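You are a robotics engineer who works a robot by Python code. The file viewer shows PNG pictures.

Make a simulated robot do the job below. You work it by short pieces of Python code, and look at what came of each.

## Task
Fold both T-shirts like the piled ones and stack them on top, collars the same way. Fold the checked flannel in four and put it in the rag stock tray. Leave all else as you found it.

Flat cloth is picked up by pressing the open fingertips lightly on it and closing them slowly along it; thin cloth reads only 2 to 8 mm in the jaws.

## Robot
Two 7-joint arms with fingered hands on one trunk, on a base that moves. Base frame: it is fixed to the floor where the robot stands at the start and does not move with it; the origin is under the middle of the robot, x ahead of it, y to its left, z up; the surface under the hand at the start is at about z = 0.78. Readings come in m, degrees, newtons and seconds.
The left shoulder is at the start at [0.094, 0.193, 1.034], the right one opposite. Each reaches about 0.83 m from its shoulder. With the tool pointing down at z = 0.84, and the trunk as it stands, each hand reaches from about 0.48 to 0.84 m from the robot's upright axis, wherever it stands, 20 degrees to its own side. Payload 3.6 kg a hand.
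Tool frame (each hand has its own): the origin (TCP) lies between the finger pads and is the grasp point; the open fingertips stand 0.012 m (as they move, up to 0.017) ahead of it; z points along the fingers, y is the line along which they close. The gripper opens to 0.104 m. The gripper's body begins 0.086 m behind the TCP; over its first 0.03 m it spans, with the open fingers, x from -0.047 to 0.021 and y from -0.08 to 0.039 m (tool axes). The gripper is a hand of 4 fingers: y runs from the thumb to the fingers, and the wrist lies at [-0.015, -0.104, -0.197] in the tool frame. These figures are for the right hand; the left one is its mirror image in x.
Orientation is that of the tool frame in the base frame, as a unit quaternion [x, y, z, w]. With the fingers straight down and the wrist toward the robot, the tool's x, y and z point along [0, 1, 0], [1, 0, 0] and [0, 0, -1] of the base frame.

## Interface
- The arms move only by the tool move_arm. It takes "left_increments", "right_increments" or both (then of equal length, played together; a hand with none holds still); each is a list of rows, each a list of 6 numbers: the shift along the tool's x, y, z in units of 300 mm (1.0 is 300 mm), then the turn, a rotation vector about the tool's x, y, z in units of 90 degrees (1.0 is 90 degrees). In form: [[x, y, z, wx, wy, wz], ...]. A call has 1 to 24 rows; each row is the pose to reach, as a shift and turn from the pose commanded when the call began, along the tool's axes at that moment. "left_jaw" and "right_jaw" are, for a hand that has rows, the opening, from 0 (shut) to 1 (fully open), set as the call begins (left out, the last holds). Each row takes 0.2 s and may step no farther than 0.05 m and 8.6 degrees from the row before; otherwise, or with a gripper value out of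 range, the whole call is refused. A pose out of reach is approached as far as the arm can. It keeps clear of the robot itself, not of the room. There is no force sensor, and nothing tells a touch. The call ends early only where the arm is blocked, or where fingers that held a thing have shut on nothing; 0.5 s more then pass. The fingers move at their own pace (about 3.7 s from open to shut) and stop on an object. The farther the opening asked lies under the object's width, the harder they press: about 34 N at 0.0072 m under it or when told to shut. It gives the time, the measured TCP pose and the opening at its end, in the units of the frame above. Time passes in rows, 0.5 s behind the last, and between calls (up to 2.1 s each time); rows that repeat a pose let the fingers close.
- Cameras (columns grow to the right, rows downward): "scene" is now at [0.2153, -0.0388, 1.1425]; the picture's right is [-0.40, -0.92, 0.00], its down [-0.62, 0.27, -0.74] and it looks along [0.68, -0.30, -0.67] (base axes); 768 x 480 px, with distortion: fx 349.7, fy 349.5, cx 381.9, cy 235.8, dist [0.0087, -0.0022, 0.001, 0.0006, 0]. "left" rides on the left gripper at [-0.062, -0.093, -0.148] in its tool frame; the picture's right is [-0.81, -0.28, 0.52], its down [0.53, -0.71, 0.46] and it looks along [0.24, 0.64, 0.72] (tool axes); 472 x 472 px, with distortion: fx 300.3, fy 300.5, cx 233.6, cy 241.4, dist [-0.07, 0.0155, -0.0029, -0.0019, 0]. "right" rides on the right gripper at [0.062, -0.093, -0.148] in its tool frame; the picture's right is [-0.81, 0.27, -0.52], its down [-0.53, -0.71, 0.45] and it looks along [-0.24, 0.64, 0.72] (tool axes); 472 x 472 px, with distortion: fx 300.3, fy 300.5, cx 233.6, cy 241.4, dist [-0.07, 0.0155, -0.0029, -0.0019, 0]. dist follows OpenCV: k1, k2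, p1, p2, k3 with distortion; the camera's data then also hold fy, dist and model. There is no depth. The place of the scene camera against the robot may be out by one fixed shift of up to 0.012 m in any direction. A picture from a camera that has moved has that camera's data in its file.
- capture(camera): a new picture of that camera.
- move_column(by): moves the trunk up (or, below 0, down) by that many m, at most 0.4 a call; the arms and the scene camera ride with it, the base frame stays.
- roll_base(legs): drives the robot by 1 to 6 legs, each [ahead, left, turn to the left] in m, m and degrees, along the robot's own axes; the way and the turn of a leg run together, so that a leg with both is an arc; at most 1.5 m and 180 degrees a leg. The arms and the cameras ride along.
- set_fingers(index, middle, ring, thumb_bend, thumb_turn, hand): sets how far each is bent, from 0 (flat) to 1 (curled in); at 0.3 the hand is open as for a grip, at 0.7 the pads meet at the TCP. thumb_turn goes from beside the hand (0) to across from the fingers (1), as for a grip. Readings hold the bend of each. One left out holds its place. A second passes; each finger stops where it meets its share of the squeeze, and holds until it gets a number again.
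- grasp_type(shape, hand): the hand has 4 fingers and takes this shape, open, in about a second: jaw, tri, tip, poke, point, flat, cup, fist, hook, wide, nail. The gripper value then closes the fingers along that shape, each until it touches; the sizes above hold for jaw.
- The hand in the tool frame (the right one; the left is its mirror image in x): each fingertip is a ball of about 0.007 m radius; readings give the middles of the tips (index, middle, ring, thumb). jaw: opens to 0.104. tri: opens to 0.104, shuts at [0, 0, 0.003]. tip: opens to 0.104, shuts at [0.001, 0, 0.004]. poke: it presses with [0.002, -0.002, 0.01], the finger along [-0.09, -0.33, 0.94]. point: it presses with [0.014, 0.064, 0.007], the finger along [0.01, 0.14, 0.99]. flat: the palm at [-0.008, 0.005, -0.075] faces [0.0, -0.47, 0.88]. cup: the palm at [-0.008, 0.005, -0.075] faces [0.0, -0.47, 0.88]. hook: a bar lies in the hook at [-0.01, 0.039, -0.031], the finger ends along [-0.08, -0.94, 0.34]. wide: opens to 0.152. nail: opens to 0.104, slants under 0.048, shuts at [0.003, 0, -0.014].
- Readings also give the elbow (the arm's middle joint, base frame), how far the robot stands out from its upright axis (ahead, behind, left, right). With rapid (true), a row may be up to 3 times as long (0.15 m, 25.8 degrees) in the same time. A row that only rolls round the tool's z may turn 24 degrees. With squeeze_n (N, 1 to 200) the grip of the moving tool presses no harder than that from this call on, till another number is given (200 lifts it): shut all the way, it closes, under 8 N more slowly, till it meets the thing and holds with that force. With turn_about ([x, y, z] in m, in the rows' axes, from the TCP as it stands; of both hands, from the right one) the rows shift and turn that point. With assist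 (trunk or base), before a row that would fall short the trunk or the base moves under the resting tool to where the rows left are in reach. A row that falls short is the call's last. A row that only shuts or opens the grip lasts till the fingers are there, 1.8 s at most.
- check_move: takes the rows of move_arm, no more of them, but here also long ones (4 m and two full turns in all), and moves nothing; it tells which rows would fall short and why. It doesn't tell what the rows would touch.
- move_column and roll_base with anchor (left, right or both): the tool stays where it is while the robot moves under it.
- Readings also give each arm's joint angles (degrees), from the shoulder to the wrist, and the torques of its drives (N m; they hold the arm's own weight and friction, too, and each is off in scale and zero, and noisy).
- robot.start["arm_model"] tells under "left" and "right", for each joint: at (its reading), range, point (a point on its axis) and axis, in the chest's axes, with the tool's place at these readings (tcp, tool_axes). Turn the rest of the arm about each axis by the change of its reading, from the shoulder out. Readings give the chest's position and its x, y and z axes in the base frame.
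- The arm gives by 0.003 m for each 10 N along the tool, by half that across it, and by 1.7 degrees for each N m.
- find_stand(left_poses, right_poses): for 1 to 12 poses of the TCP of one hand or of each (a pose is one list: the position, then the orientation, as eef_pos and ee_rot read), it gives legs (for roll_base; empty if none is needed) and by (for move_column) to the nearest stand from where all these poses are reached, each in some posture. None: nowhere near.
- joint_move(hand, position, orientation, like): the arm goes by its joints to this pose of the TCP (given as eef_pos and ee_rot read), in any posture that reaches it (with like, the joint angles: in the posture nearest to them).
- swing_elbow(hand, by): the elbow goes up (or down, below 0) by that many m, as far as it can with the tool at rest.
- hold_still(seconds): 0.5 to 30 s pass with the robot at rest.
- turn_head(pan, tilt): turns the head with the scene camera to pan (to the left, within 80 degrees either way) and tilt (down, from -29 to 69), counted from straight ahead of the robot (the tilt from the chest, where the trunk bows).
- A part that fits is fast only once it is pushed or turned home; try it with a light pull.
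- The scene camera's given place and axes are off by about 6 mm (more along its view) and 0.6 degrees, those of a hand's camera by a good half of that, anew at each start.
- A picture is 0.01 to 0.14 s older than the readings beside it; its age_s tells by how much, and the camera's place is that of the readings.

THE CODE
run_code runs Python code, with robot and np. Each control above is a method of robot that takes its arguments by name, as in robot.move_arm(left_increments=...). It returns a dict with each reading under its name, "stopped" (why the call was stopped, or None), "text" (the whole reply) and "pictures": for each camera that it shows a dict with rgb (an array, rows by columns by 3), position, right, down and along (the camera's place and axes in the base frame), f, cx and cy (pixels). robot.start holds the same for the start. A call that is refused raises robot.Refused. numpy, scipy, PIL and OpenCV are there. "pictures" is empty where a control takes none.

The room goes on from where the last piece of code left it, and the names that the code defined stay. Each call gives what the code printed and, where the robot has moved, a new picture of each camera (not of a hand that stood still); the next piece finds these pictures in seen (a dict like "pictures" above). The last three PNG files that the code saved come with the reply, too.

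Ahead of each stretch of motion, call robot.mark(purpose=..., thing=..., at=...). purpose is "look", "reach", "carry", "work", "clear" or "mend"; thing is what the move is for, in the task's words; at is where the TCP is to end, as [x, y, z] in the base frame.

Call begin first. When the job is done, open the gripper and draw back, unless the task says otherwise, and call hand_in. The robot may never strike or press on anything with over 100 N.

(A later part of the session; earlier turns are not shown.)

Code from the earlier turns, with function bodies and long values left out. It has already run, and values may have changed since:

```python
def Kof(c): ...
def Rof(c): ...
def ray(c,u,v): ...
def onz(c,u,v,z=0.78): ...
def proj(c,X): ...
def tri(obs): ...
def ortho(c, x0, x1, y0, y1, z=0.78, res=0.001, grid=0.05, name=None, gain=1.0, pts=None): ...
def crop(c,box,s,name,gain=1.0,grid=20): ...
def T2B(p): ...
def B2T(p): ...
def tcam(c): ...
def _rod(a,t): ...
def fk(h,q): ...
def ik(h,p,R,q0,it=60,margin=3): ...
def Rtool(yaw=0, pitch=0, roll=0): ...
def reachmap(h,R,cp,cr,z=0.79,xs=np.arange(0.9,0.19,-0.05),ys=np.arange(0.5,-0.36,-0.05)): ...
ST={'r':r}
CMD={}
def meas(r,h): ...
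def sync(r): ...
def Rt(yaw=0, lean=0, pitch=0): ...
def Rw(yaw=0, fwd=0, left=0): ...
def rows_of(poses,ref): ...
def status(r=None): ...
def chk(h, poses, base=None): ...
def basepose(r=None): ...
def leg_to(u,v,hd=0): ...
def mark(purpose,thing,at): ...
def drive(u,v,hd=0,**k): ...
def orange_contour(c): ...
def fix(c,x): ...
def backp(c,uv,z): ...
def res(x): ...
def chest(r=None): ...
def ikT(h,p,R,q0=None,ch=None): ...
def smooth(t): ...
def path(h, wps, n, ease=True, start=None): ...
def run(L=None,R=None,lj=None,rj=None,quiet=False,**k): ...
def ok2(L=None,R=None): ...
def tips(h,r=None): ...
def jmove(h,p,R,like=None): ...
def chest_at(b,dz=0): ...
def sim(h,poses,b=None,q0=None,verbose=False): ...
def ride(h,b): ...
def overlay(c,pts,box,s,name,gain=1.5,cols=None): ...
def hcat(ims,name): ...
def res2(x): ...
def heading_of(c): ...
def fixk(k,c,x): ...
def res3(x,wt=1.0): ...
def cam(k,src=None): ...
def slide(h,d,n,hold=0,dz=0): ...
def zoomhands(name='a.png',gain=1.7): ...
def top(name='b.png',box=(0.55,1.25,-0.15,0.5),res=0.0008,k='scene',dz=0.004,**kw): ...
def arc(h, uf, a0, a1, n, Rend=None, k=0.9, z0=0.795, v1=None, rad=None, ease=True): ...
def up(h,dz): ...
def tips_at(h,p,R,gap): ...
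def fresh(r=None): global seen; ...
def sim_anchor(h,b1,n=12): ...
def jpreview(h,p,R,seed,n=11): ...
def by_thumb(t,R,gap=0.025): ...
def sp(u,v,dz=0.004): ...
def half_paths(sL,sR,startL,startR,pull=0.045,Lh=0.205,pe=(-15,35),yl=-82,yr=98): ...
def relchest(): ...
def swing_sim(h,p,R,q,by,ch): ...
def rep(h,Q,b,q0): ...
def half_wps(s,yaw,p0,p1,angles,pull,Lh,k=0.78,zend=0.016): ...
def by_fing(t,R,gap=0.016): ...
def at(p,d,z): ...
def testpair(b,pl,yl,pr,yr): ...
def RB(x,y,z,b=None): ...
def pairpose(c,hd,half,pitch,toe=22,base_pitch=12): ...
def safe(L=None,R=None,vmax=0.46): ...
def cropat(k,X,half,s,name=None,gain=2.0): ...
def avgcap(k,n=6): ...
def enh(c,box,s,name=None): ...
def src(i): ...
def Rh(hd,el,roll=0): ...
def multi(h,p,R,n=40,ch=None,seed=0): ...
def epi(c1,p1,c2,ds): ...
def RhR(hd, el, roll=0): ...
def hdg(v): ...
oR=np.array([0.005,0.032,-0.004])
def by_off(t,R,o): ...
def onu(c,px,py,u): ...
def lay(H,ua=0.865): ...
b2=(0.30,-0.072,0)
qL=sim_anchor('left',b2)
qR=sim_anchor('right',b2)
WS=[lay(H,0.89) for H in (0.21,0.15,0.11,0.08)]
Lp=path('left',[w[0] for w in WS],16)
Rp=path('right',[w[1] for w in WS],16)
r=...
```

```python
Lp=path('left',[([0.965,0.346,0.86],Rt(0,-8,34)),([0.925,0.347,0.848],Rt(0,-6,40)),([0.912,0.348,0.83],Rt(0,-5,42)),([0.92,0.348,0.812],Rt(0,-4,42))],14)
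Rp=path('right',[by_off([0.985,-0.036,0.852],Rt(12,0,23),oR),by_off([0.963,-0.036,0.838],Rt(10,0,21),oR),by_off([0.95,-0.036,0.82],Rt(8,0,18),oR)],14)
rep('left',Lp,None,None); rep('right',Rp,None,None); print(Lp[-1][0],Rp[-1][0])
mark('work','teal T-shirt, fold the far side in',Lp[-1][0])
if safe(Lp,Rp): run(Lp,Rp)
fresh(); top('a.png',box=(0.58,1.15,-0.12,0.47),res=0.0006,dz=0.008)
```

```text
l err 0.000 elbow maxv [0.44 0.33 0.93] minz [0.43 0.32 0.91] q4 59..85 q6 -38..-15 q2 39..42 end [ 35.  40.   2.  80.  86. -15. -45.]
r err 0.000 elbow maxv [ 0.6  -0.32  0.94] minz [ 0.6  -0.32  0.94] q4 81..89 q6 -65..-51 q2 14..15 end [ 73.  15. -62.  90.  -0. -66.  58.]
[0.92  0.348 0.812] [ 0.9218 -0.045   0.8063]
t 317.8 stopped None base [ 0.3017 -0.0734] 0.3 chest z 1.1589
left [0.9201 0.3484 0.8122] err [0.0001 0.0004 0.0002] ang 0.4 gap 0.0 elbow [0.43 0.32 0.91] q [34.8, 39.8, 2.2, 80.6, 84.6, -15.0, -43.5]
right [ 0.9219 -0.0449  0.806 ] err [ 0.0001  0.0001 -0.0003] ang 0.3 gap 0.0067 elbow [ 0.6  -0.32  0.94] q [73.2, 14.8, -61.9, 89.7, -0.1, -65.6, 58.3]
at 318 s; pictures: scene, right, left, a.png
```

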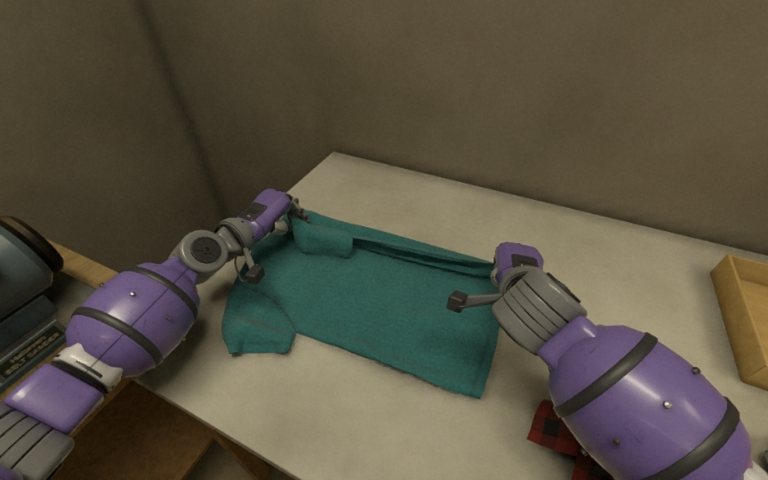

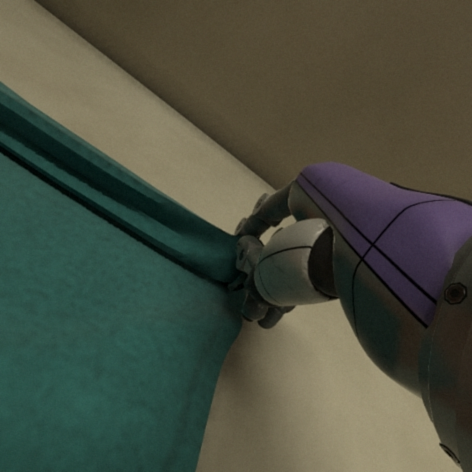

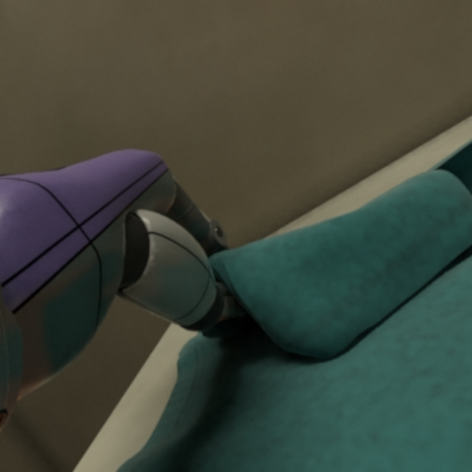

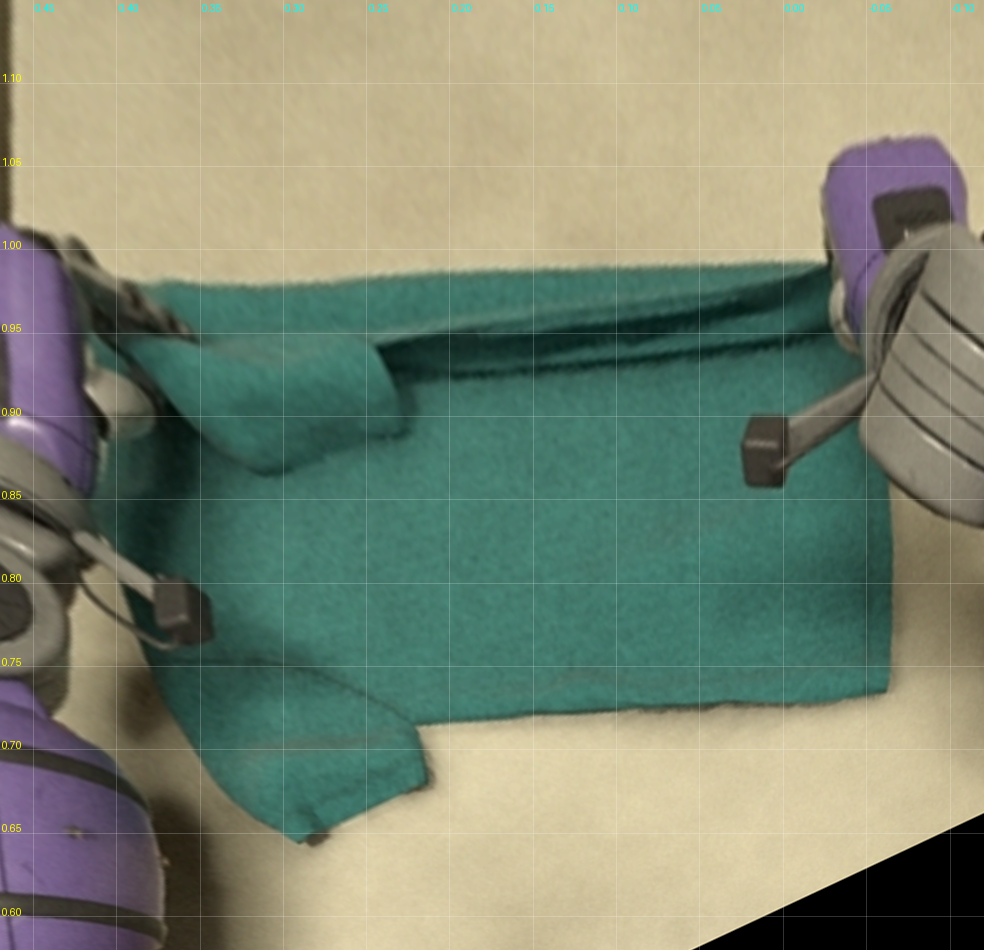

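```python
enh(avgcap('scene',6),(260,185,520,310),5,'a.png')
enh(avgcap('right',6),(0,60,280,340),4,'b.png')
enh(avgcap('left',6),(150,130,472,420),3,'c.png')
```

```text
at 318 s; pictures: a.png, b.png, c.png
```

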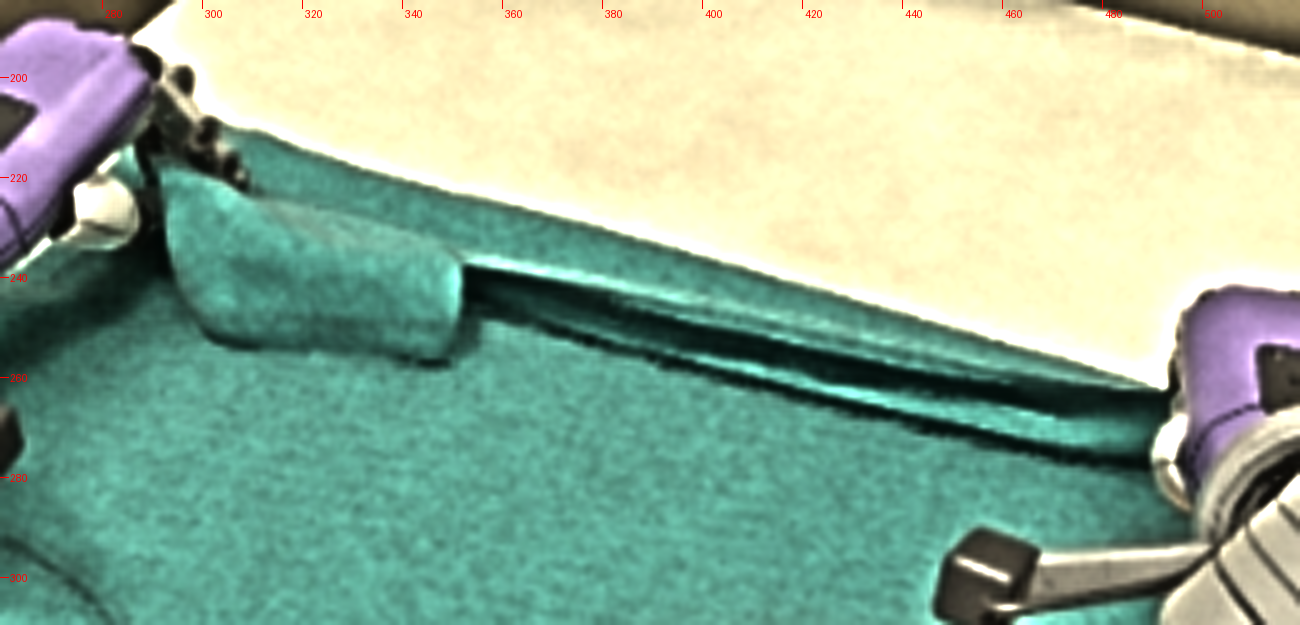

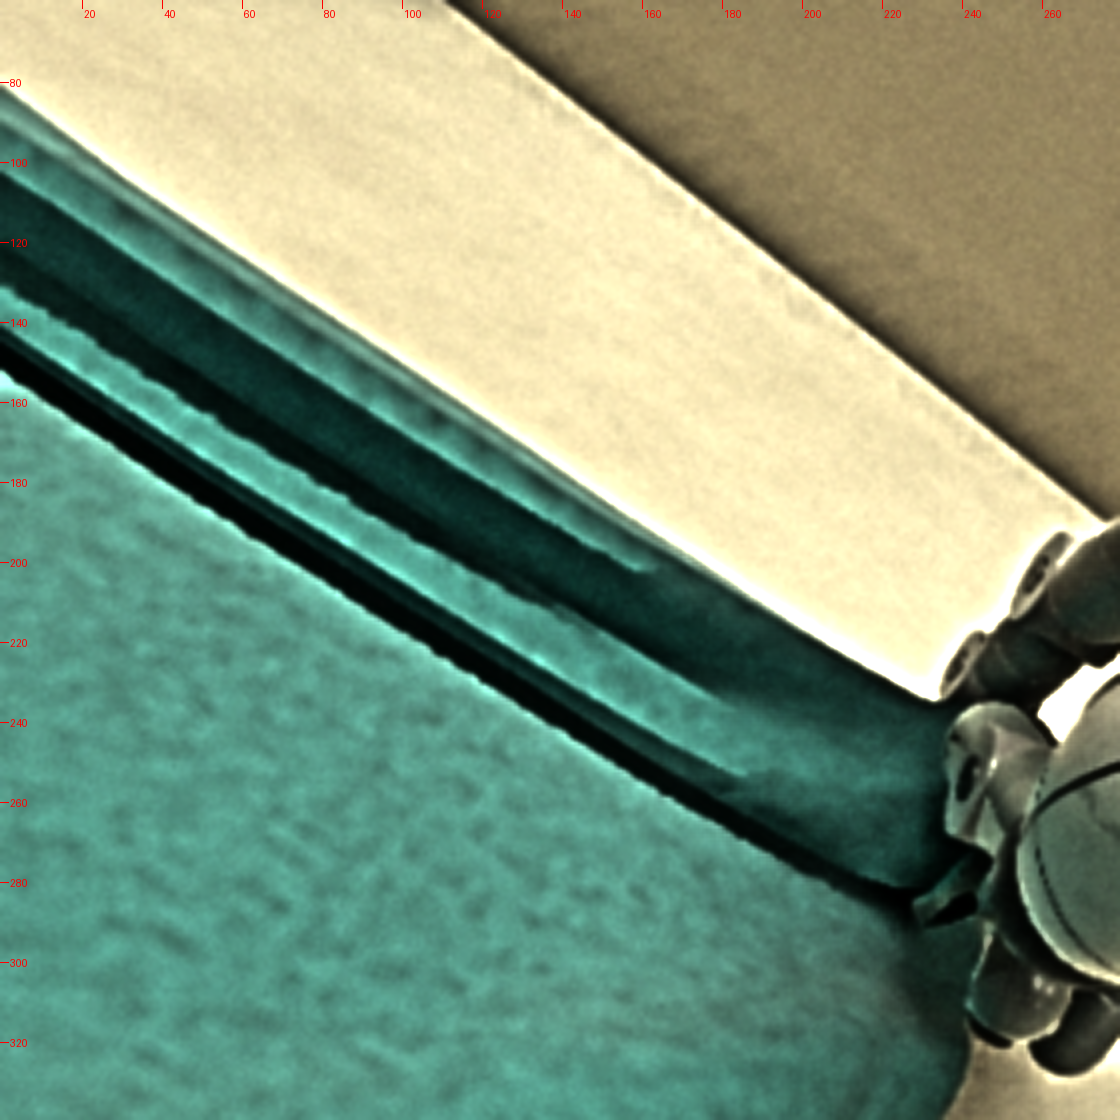

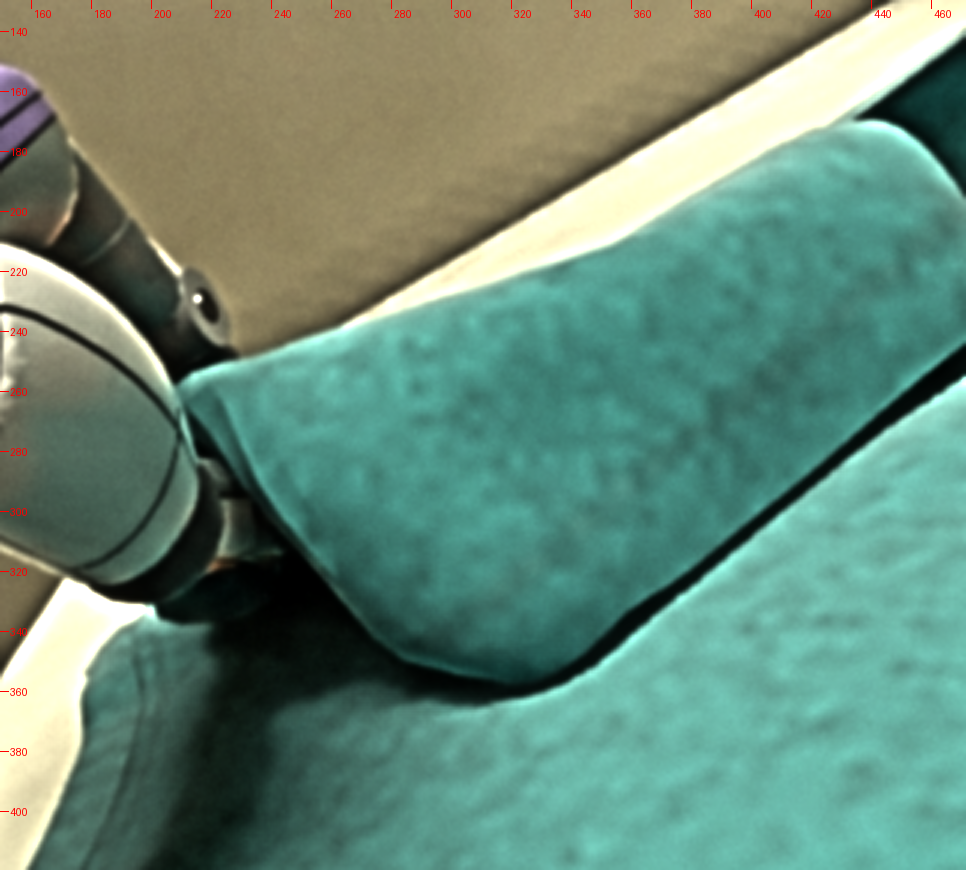

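```python
Lp=path('left',[([0.975,0.348,0.855],Rt(0,-5,40)),([1.025,0.348,0.858],Rt(0,-5,38)),([1.035,0.348,0.835],Rt(0,-5,38))],12)
Rp=path('right',[by_off([0.99,-0.038,0.852],Rt(8,0,26),oR),by_off([1.03,-0.039,0.85],Rt(8,0,32),oR),by_off([1.045,-0.039,0.828],Rt(8,0,34),oR)],12)
rep('left',Lp,None,None); rep('right',Rp,None,None)
mark('mend','teal T-shirt, draw the far flap taut',Lp[-1][0])
if safe(Lp,Rp): run(Lp,Rp)
fresh(); top('a.png',box=(0.58,1.15,-0.12,0.47),res=0.0006,dz=0.008)
```

```text
l err 0.000 elbow maxv [0.45 0.32 0.92] minz [0.43 0.32 0.92] q4 49..80 q6 -24..-15 q2 32..41 end [ 67.  33.  -6.  49.  85. -25. -54.]
r err 0.000 elbow maxv [ 0.62 -0.28  0.94] minz [ 0.6  -0.32  0.94] q4 64..89 q6 -65..-41 q2 7..14 end [ 76.   8. -60.  65. -21. -41.  70.]
t 320.9 stopped None base [ 0.3017 -0.0734] 0.3 chest z 1.159
left [1.0353 0.3485 0.8345] err [ 0.0003  0.0005 -0.0005] ang 0.3 gap 0.0 elbow [0.56 0.28 0.96] q [66.7, 32.5, -6.1, 49.1, 84.3, -24.4, -54.1]
right [ 1.022  -0.0469  0.8068] err [0.0003 0.0004 0.    ] ang 0.5 gap 0.0067 elbow [ 0.62 -0.28  0.94] q [75.9, 7.4, -59.4, 64.6, -20.0, -41.0, 69.4]
at 321 s; pictures: scene, right, left, a.png
```

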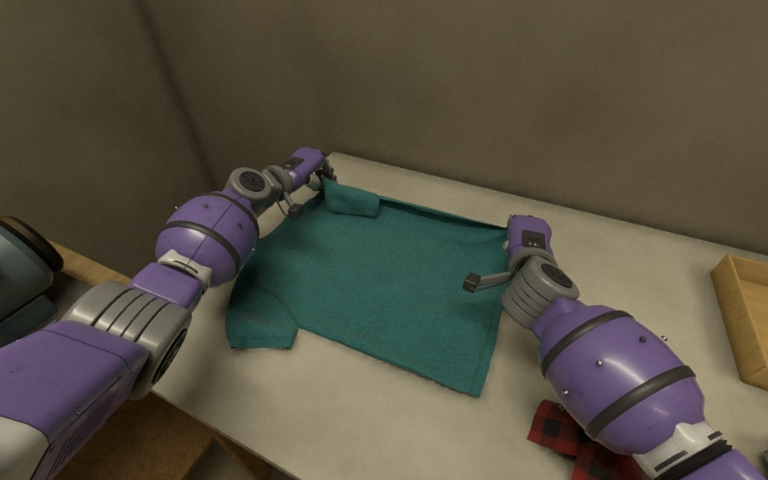

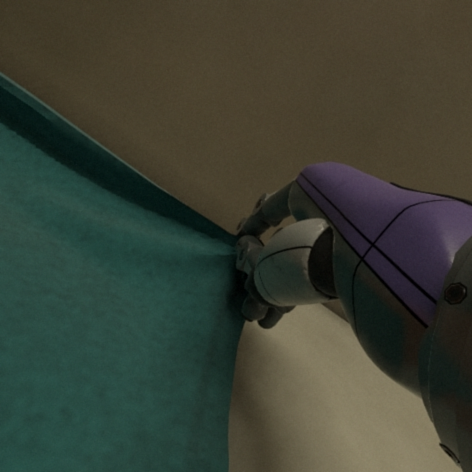

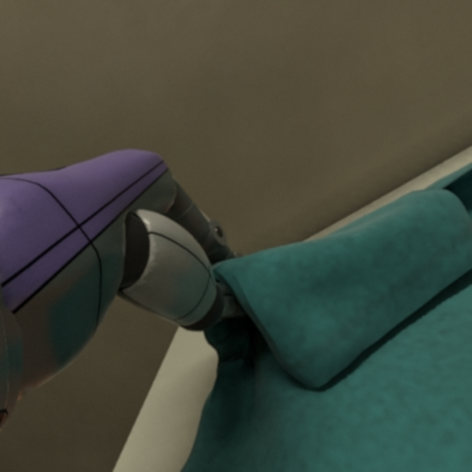

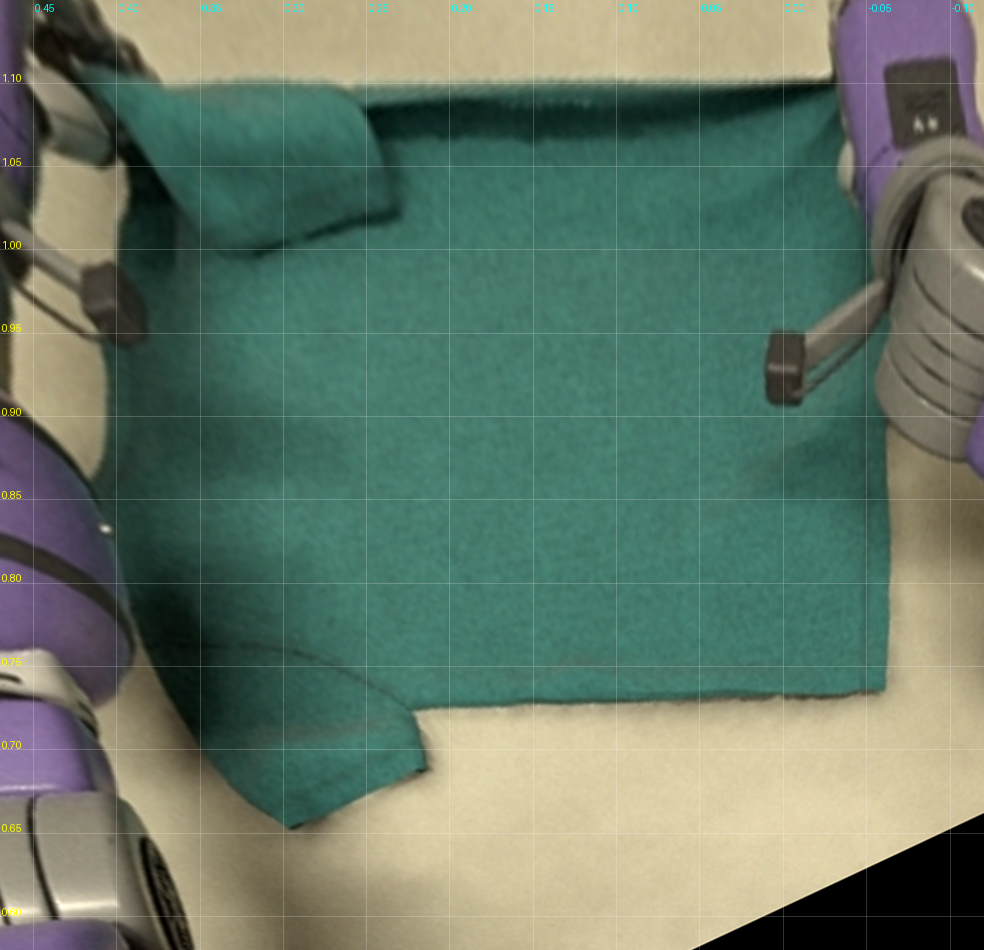

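```python
Lp=path('left',[([1.015,0.349,0.856],Rt(0,-5,39)),([0.975,0.35,0.862],Rt(0,-5,41)),([0.938,0.35,0.852],Rt(0,-5,43)),([0.932,0.35,0.832],Rt(0,-5,44)),([0.943,0.35,0.814],Rt(0,-4,45))],16)
Rp=path('right',[by_off([1.022,-0.04,0.848],Rt(8,0,36),oR),by_off([0.99,-0.04,0.853],Rt(8,0,38),oR),by_off([0.958,-0.04,0.844],Rt(8,0,40),oR),by_off([0.944,-0.04,0.83],Rt(8,0,41),oR),by_off([0.942,-0.04,0.82],Rt(8,0,42),oR)],16)
rep('left',Lp,None,None); rep('right',Rp,None,None); print(Rp[-1][0])
mark('work','teal T-shirt, fold the far side in',Lp[-1][0])
if safe(Lp,Rp): run(Lp,Rp)
fresh(); top('a.png',box=(0.58,1.15,-0.12,0.47),res=0.0006,dz=0.008)
enh(avgcap('scene',4),(260,185,520,310),5,'b.png')
```

```text
l err 0.000 elbow maxv [0.44 0.33 0.93] minz [0.45 0.3  0.9 ] q4 51..81 q6 -24..-16 q2 33..42 end [ 40.  34.   5.  74.  96. -18. -62.]
r err 0.000 elbow maxv [ 0.61 -0.29  0.94] minz [ 0.55 -0.33  0.89] q4 66..90 q6 -52..-41 q2 8..15 end [ 60.  16. -61.  89. -41. -50.  79.]
[ 0.9218 -0.0479  0.7956]
right LOW ELBOW [ 0.5464 -0.3256  0.8904]
at 321 s; pictures: scene, a.png, b.png
```

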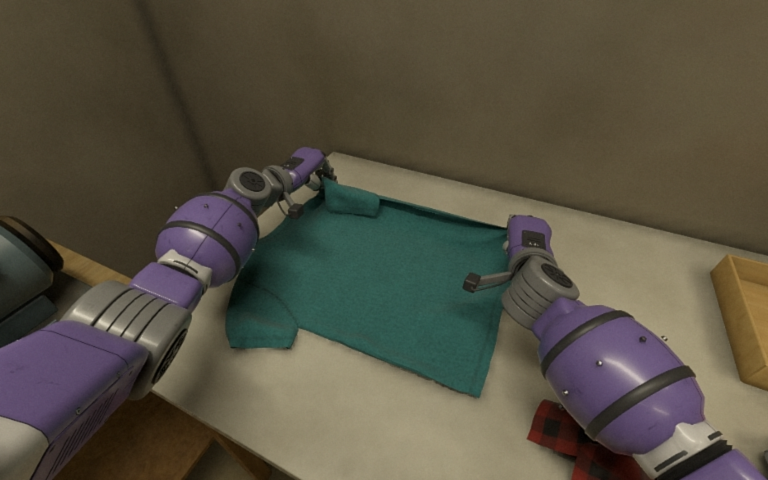

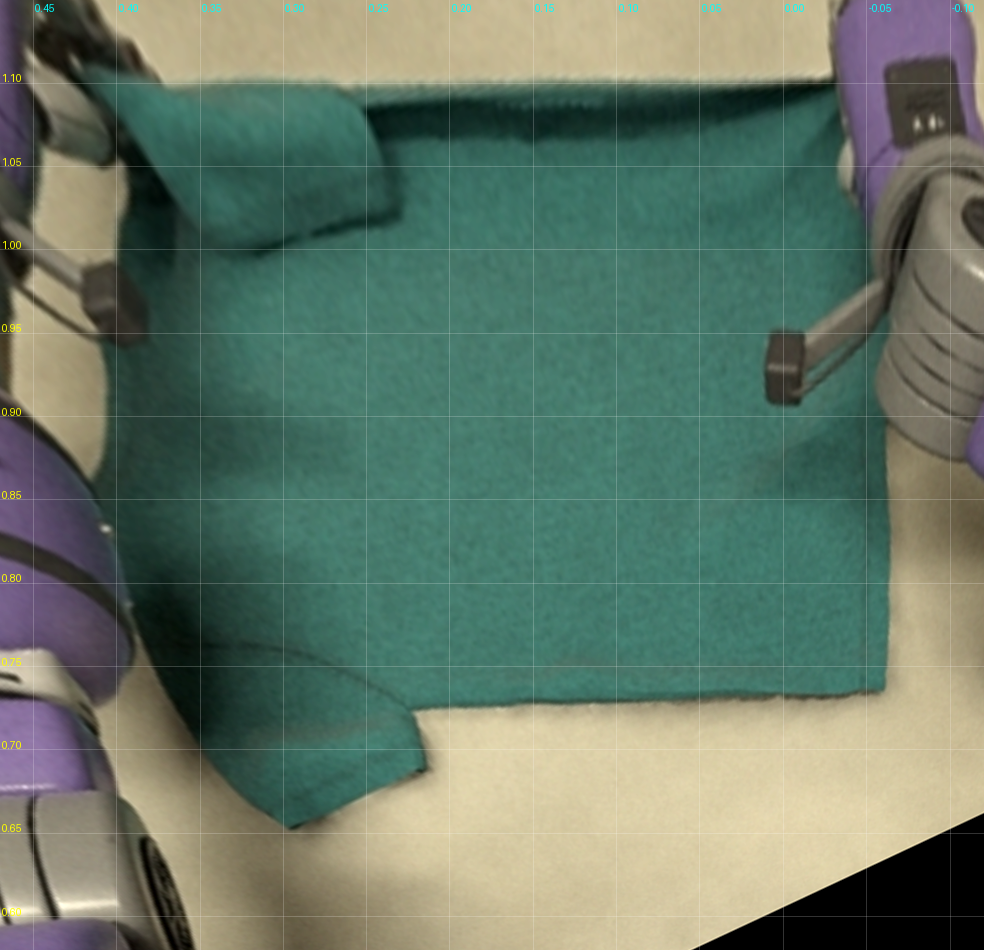

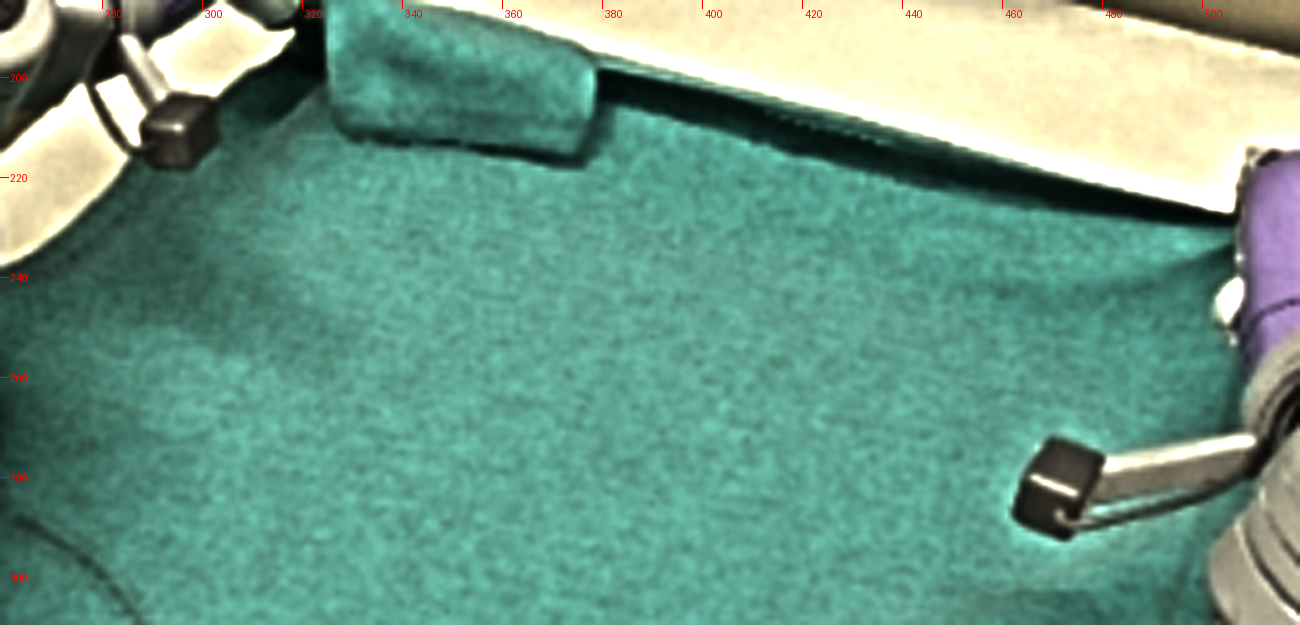

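```python
Rp=path('right',[by_off([1.022,-0.04,0.848],Rt(8,0,35),oR),by_off([0.99,-0.04,0.853],Rt(8,0,35),oR),by_off([0.958,-0.04,0.844],Rt(8,0,35),oR),by_off([0.944,-0.04,0.83],Rt(8,0,34),oR),by_off([0.942,-0.04,0.82],Rt(8,0,33),oR)],16)
rep('right',Rp,None,None); print(Rp[-1][0])
mark('work','teal T-shirt, fold the far side in',Lp[-1][0])
if safe(Lp,Rp): run(Lp,Rp)
fresh(); top('a.png',box=(0.58,1.15,-0.12,0.47),res=0.0006,dz=0.008)
enh(avgcap('scene',4),(260,185,520,310),5,'b.png')
```

```text
r err 0.000 elbow maxv [ 0.61 -0.29  0.94] minz [ 0.56 -0.33  0.9 ] q4 66..93 q6 -56..-41 q2 8..16 end [ 64.  16. -62.  92. -24. -56.  69.]
[ 0.9183 -0.0484  0.7992]
t 324.9 stopped None base [ 0.3017 -0.0734] 0.3 chest z 1.1591
left [0.9435 0.3499 0.8146] err [ 0.0005 -0.0001  0.0006] ang 0.2 gap 0.0 elbow [0.45 0.3  0.9 ] q [40.2, 34.8, 4.6, 74.0, 96.5, -17.5, -61.9]
right [ 0.919  -0.0486  0.7983] err [ 0.0007 -0.0003 -0.0009] ang 0.1 gap 0.0067 elbow [ 0.57 -0.33  0.91] q [64.6, 16.6, -62.6, 91.9, -23.8, -56.5, 69.7]
at 325 s; pictures: scene, right, left, a.png, b.png
```

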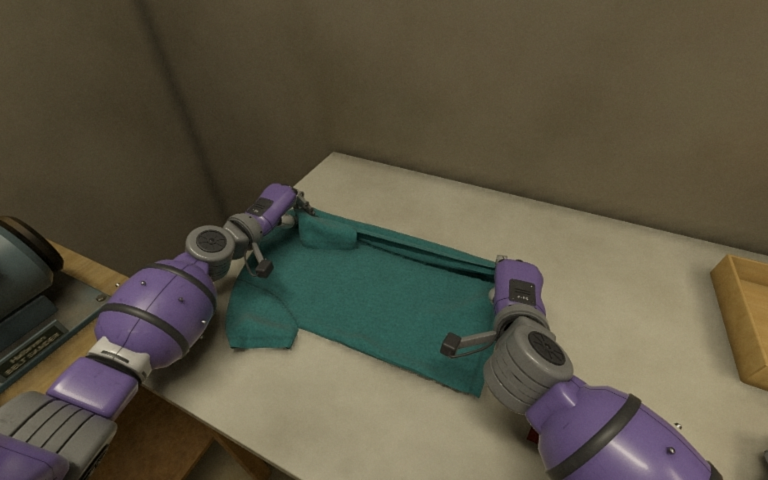

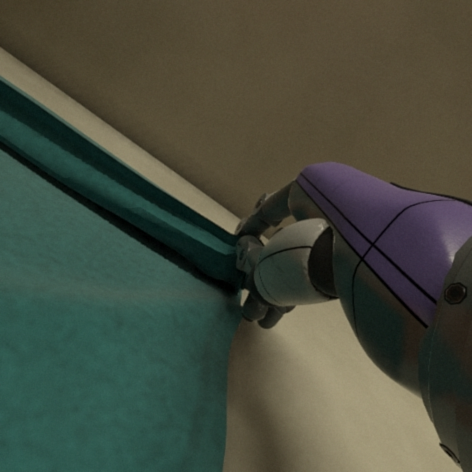

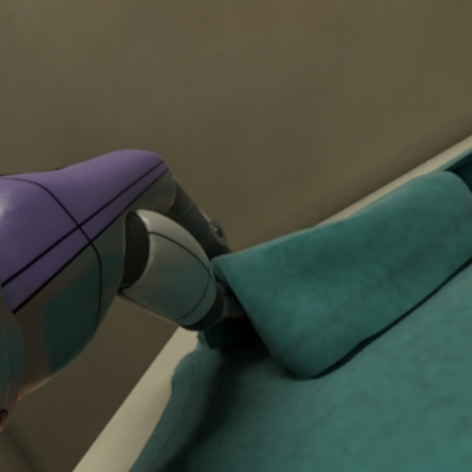

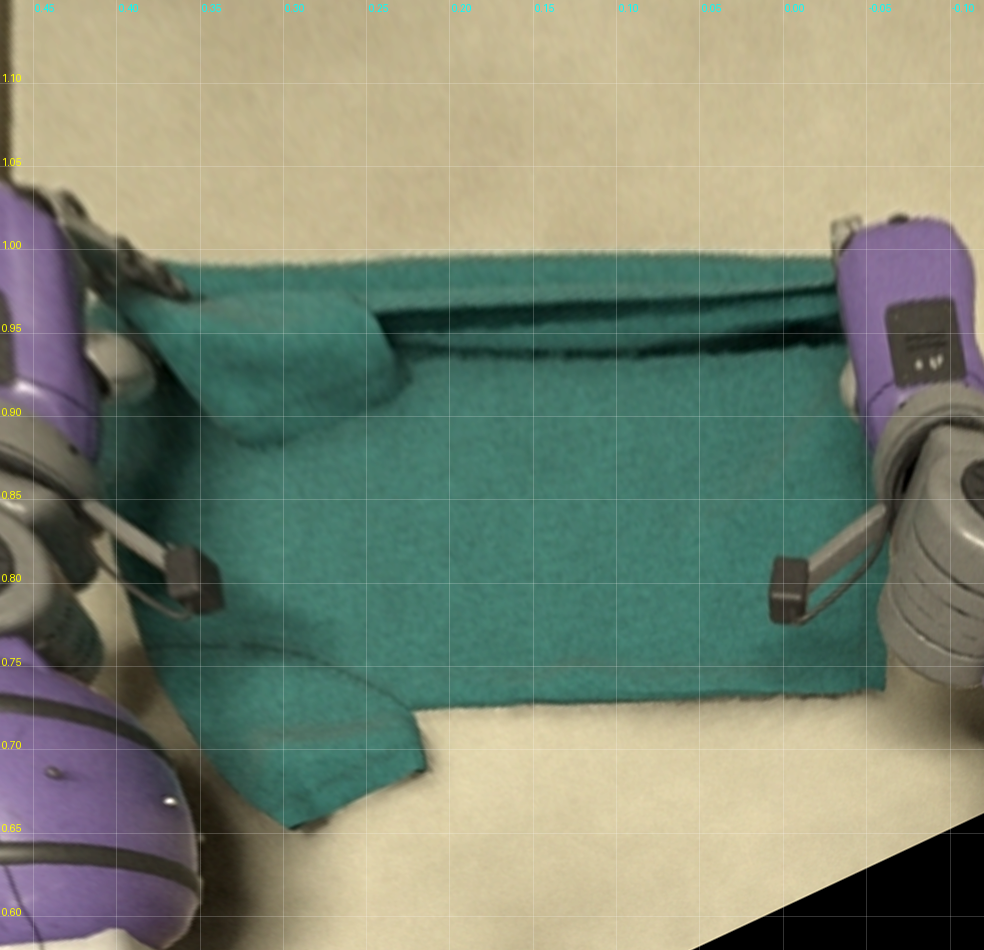

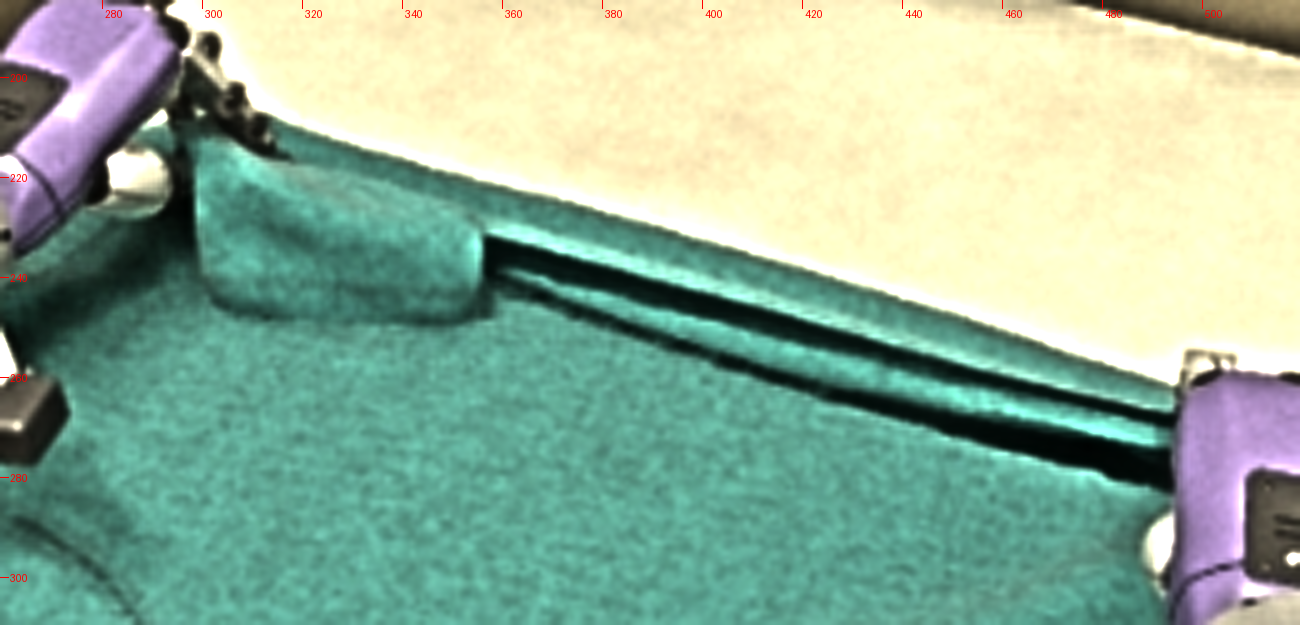

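```python
Lp=path('left',[([0.952,0.351,0.803],Rt(0,-3,38))],4); Rp=path('right',[by_off([0.946,-0.04,0.818],Rt(8,0,20),oR)],4)
mark('work','teal T-shirt, fold the far side in',Lp[-1][0])
if safe(Lp,Rp): run(Lp,Rp,quiet=True)
Lp=[CMD['left']]*2+path('left',[([0.95,0.375,0.806],Rt(0,-3,33)),([0.945,0.405,0.825],Rt(0,-3,26)),([0.92,0.39,0.88],Rt(0,0,15))],12)
Rp=path('right',[([0.932,-0.046,0.804],Rt(8,0,18)),([0.925,-0.046,0.802],Rt(8,0,15)),([0.90,-0.046,0.802],Rt(8,0,12)),([0.88,-0.05,0.815],Rt(8,0,10)),([0.865,-0.06,0.88],Rt(12,0,8))],14)
rep('left',Lp,None,None); rep('right',Rp,None,None)
mark('clear','teal T-shirt, let go of the far side',Lp[-1][0])
if safe(Lp,Rp): run(Lp,Rp,0.2,0.16)
fresh(); top('a.png',box=(0.58,1.15,-0.12,0.47),res=0.0006,dz=0.008)
enh(avgcap('scene',4),(260,185,520,310),5,'b.png'); print(ST['r']['right_bend'])
```

```text
l err 0.000 elbow maxv [0.48 0.38 1.01] minz [0.47 0.32 0.93] q4 66..80 q6 -48..-14 q2 42..57 end [ 57.  57. -14.  81.  59. -48.  -1.]
r err 0.000 elbow maxv [ 0.6  -0.31  0.94] minz [ 0.6  -0.32  0.93] q4 86..106 q6 -85..-63 q2 13..18 end [ 77.  18. -56. 106.  18. -86.  49.]
t 329.9 stopped None base [ 0.3017 -0.0734] 0.3 chest z 1.1594
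left [0.9201 0.3908 0.8804] err [0.0001 0.0008 0.0004] ang 0.4 gap 0.022 elbow [0.48 0.38 1.01] q [56.4, 57.1, -13.5, 80.9, 58.1, -48.6, -0.4]
right [ 0.8654 -0.0606  0.8805] err [ 0.0004 -0.0006  0.0005] ang 0.3 gap 0.0052 elbow [ 0.62 -0.34  0.96] q [77.8, 18.6, -55.9, 106.3, 18.1, -85.9, 48.8]
[0.7, 0.68, 0.71, 0.66, 1.0]
at 331 s; pictures: scene, right, left, a.png, b.png
```

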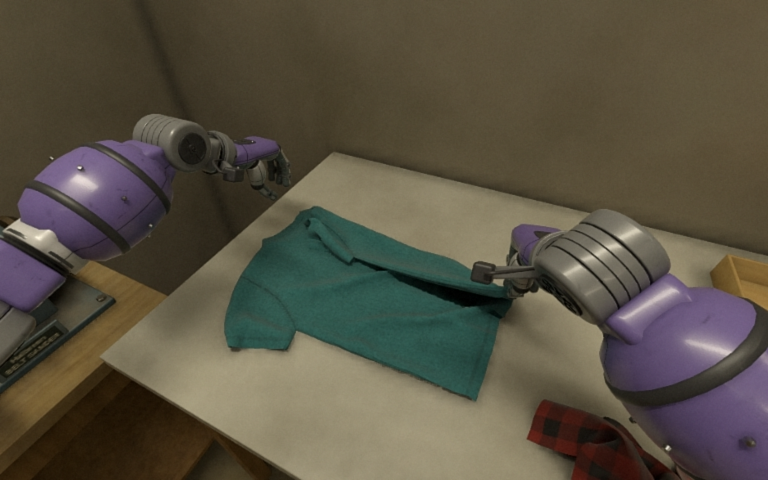

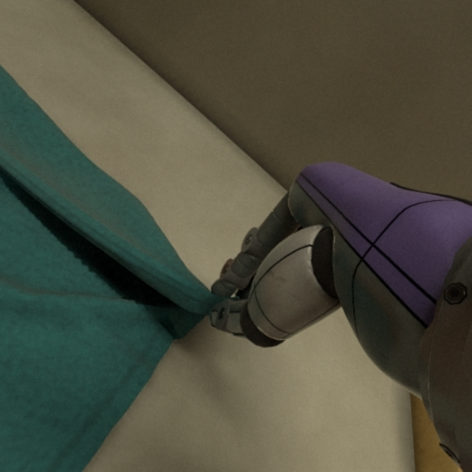

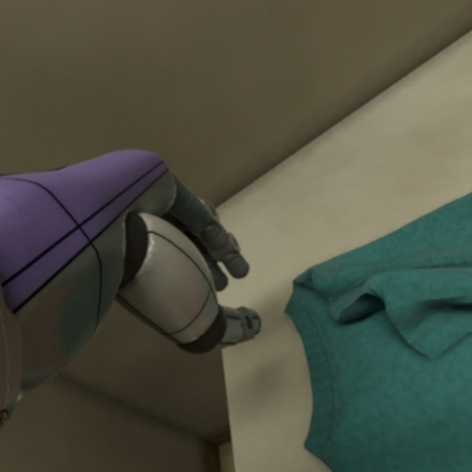

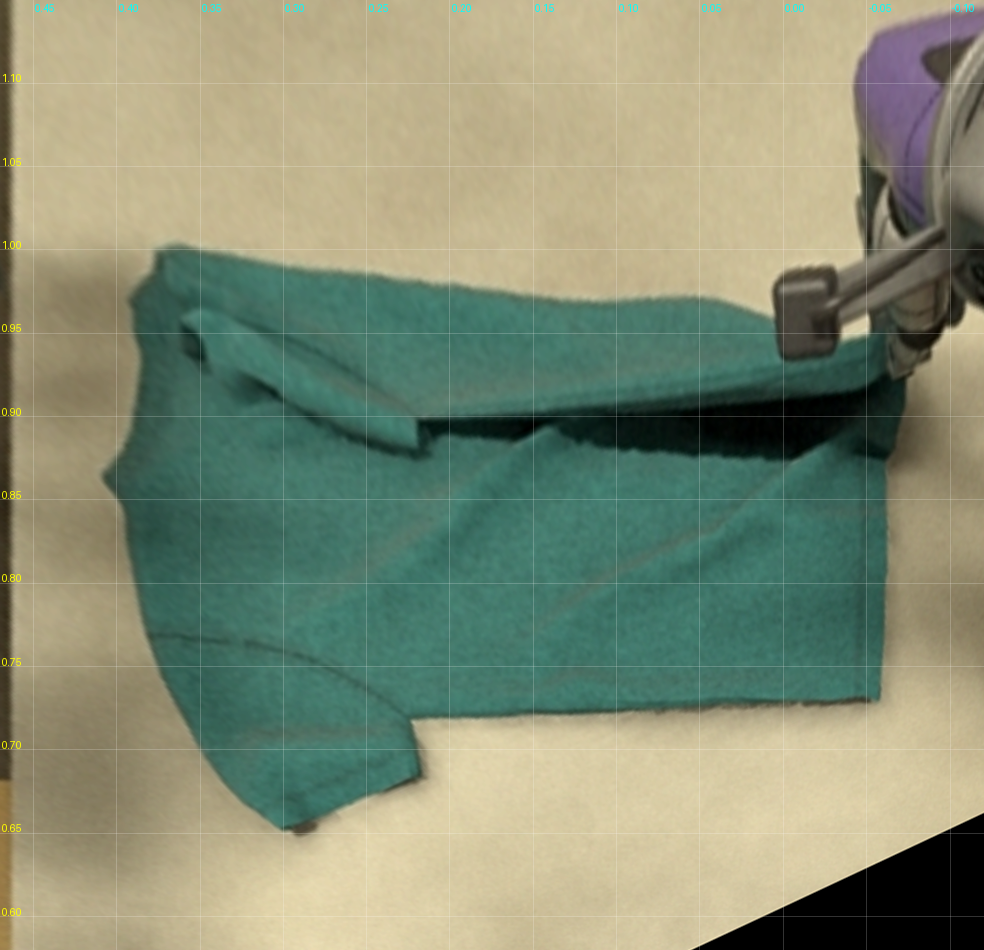

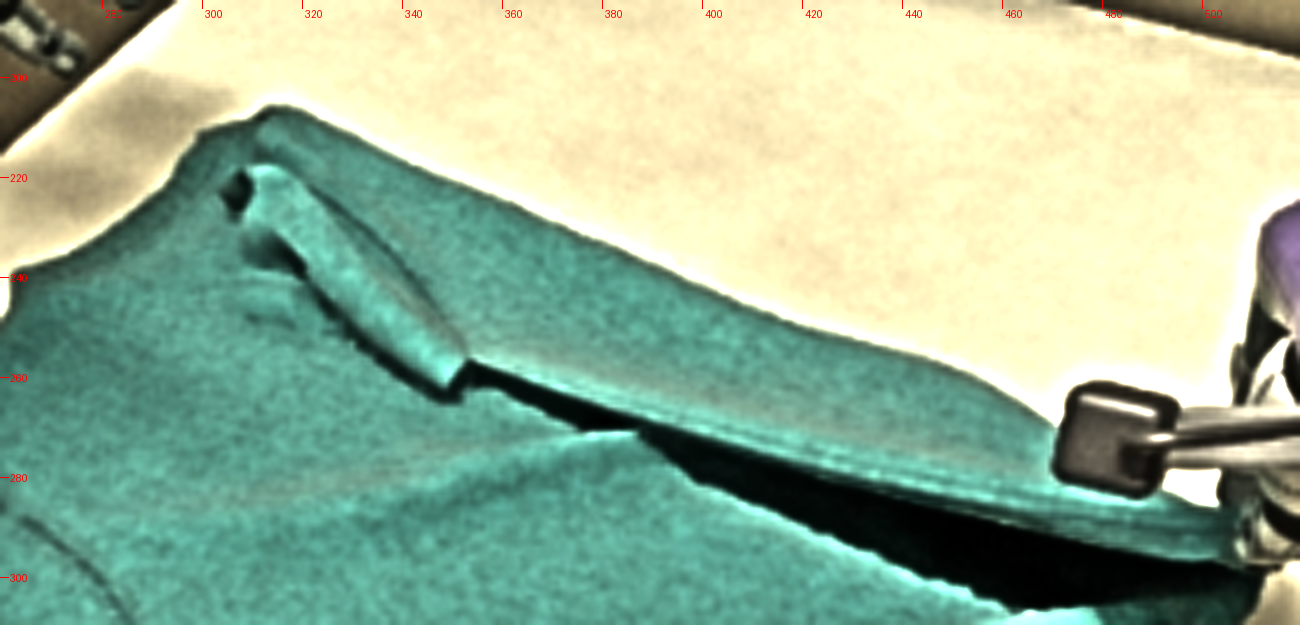

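```python
r=ST['r']; print(r['right_fingertips'],r['right_bend'],r['right_finger_gap'])
enh(avgcap('left',8),(270,230,472,400),6,'a.png')
enh(avgcap('right',6),(130,220,310,380),6,'b.png')
fresh(); hcat([top(None,(0.83,1.03,0.18,0.43),0.0004,k,dz=0.012) for k in ('scene','left')],'c.png')
```

```text
[[0.0059, 0.0036, 0.004], [-0.0109, 0.0095, 0.0042], [-0.0271, 0.0018, 0.0011], [0.0005, -0.0119, 0.0021]] [0.7, 0.68, 0.71, 0.66, 1.0] 0.0052
at 331 s; pictures: a.png, b.png, c.png
```

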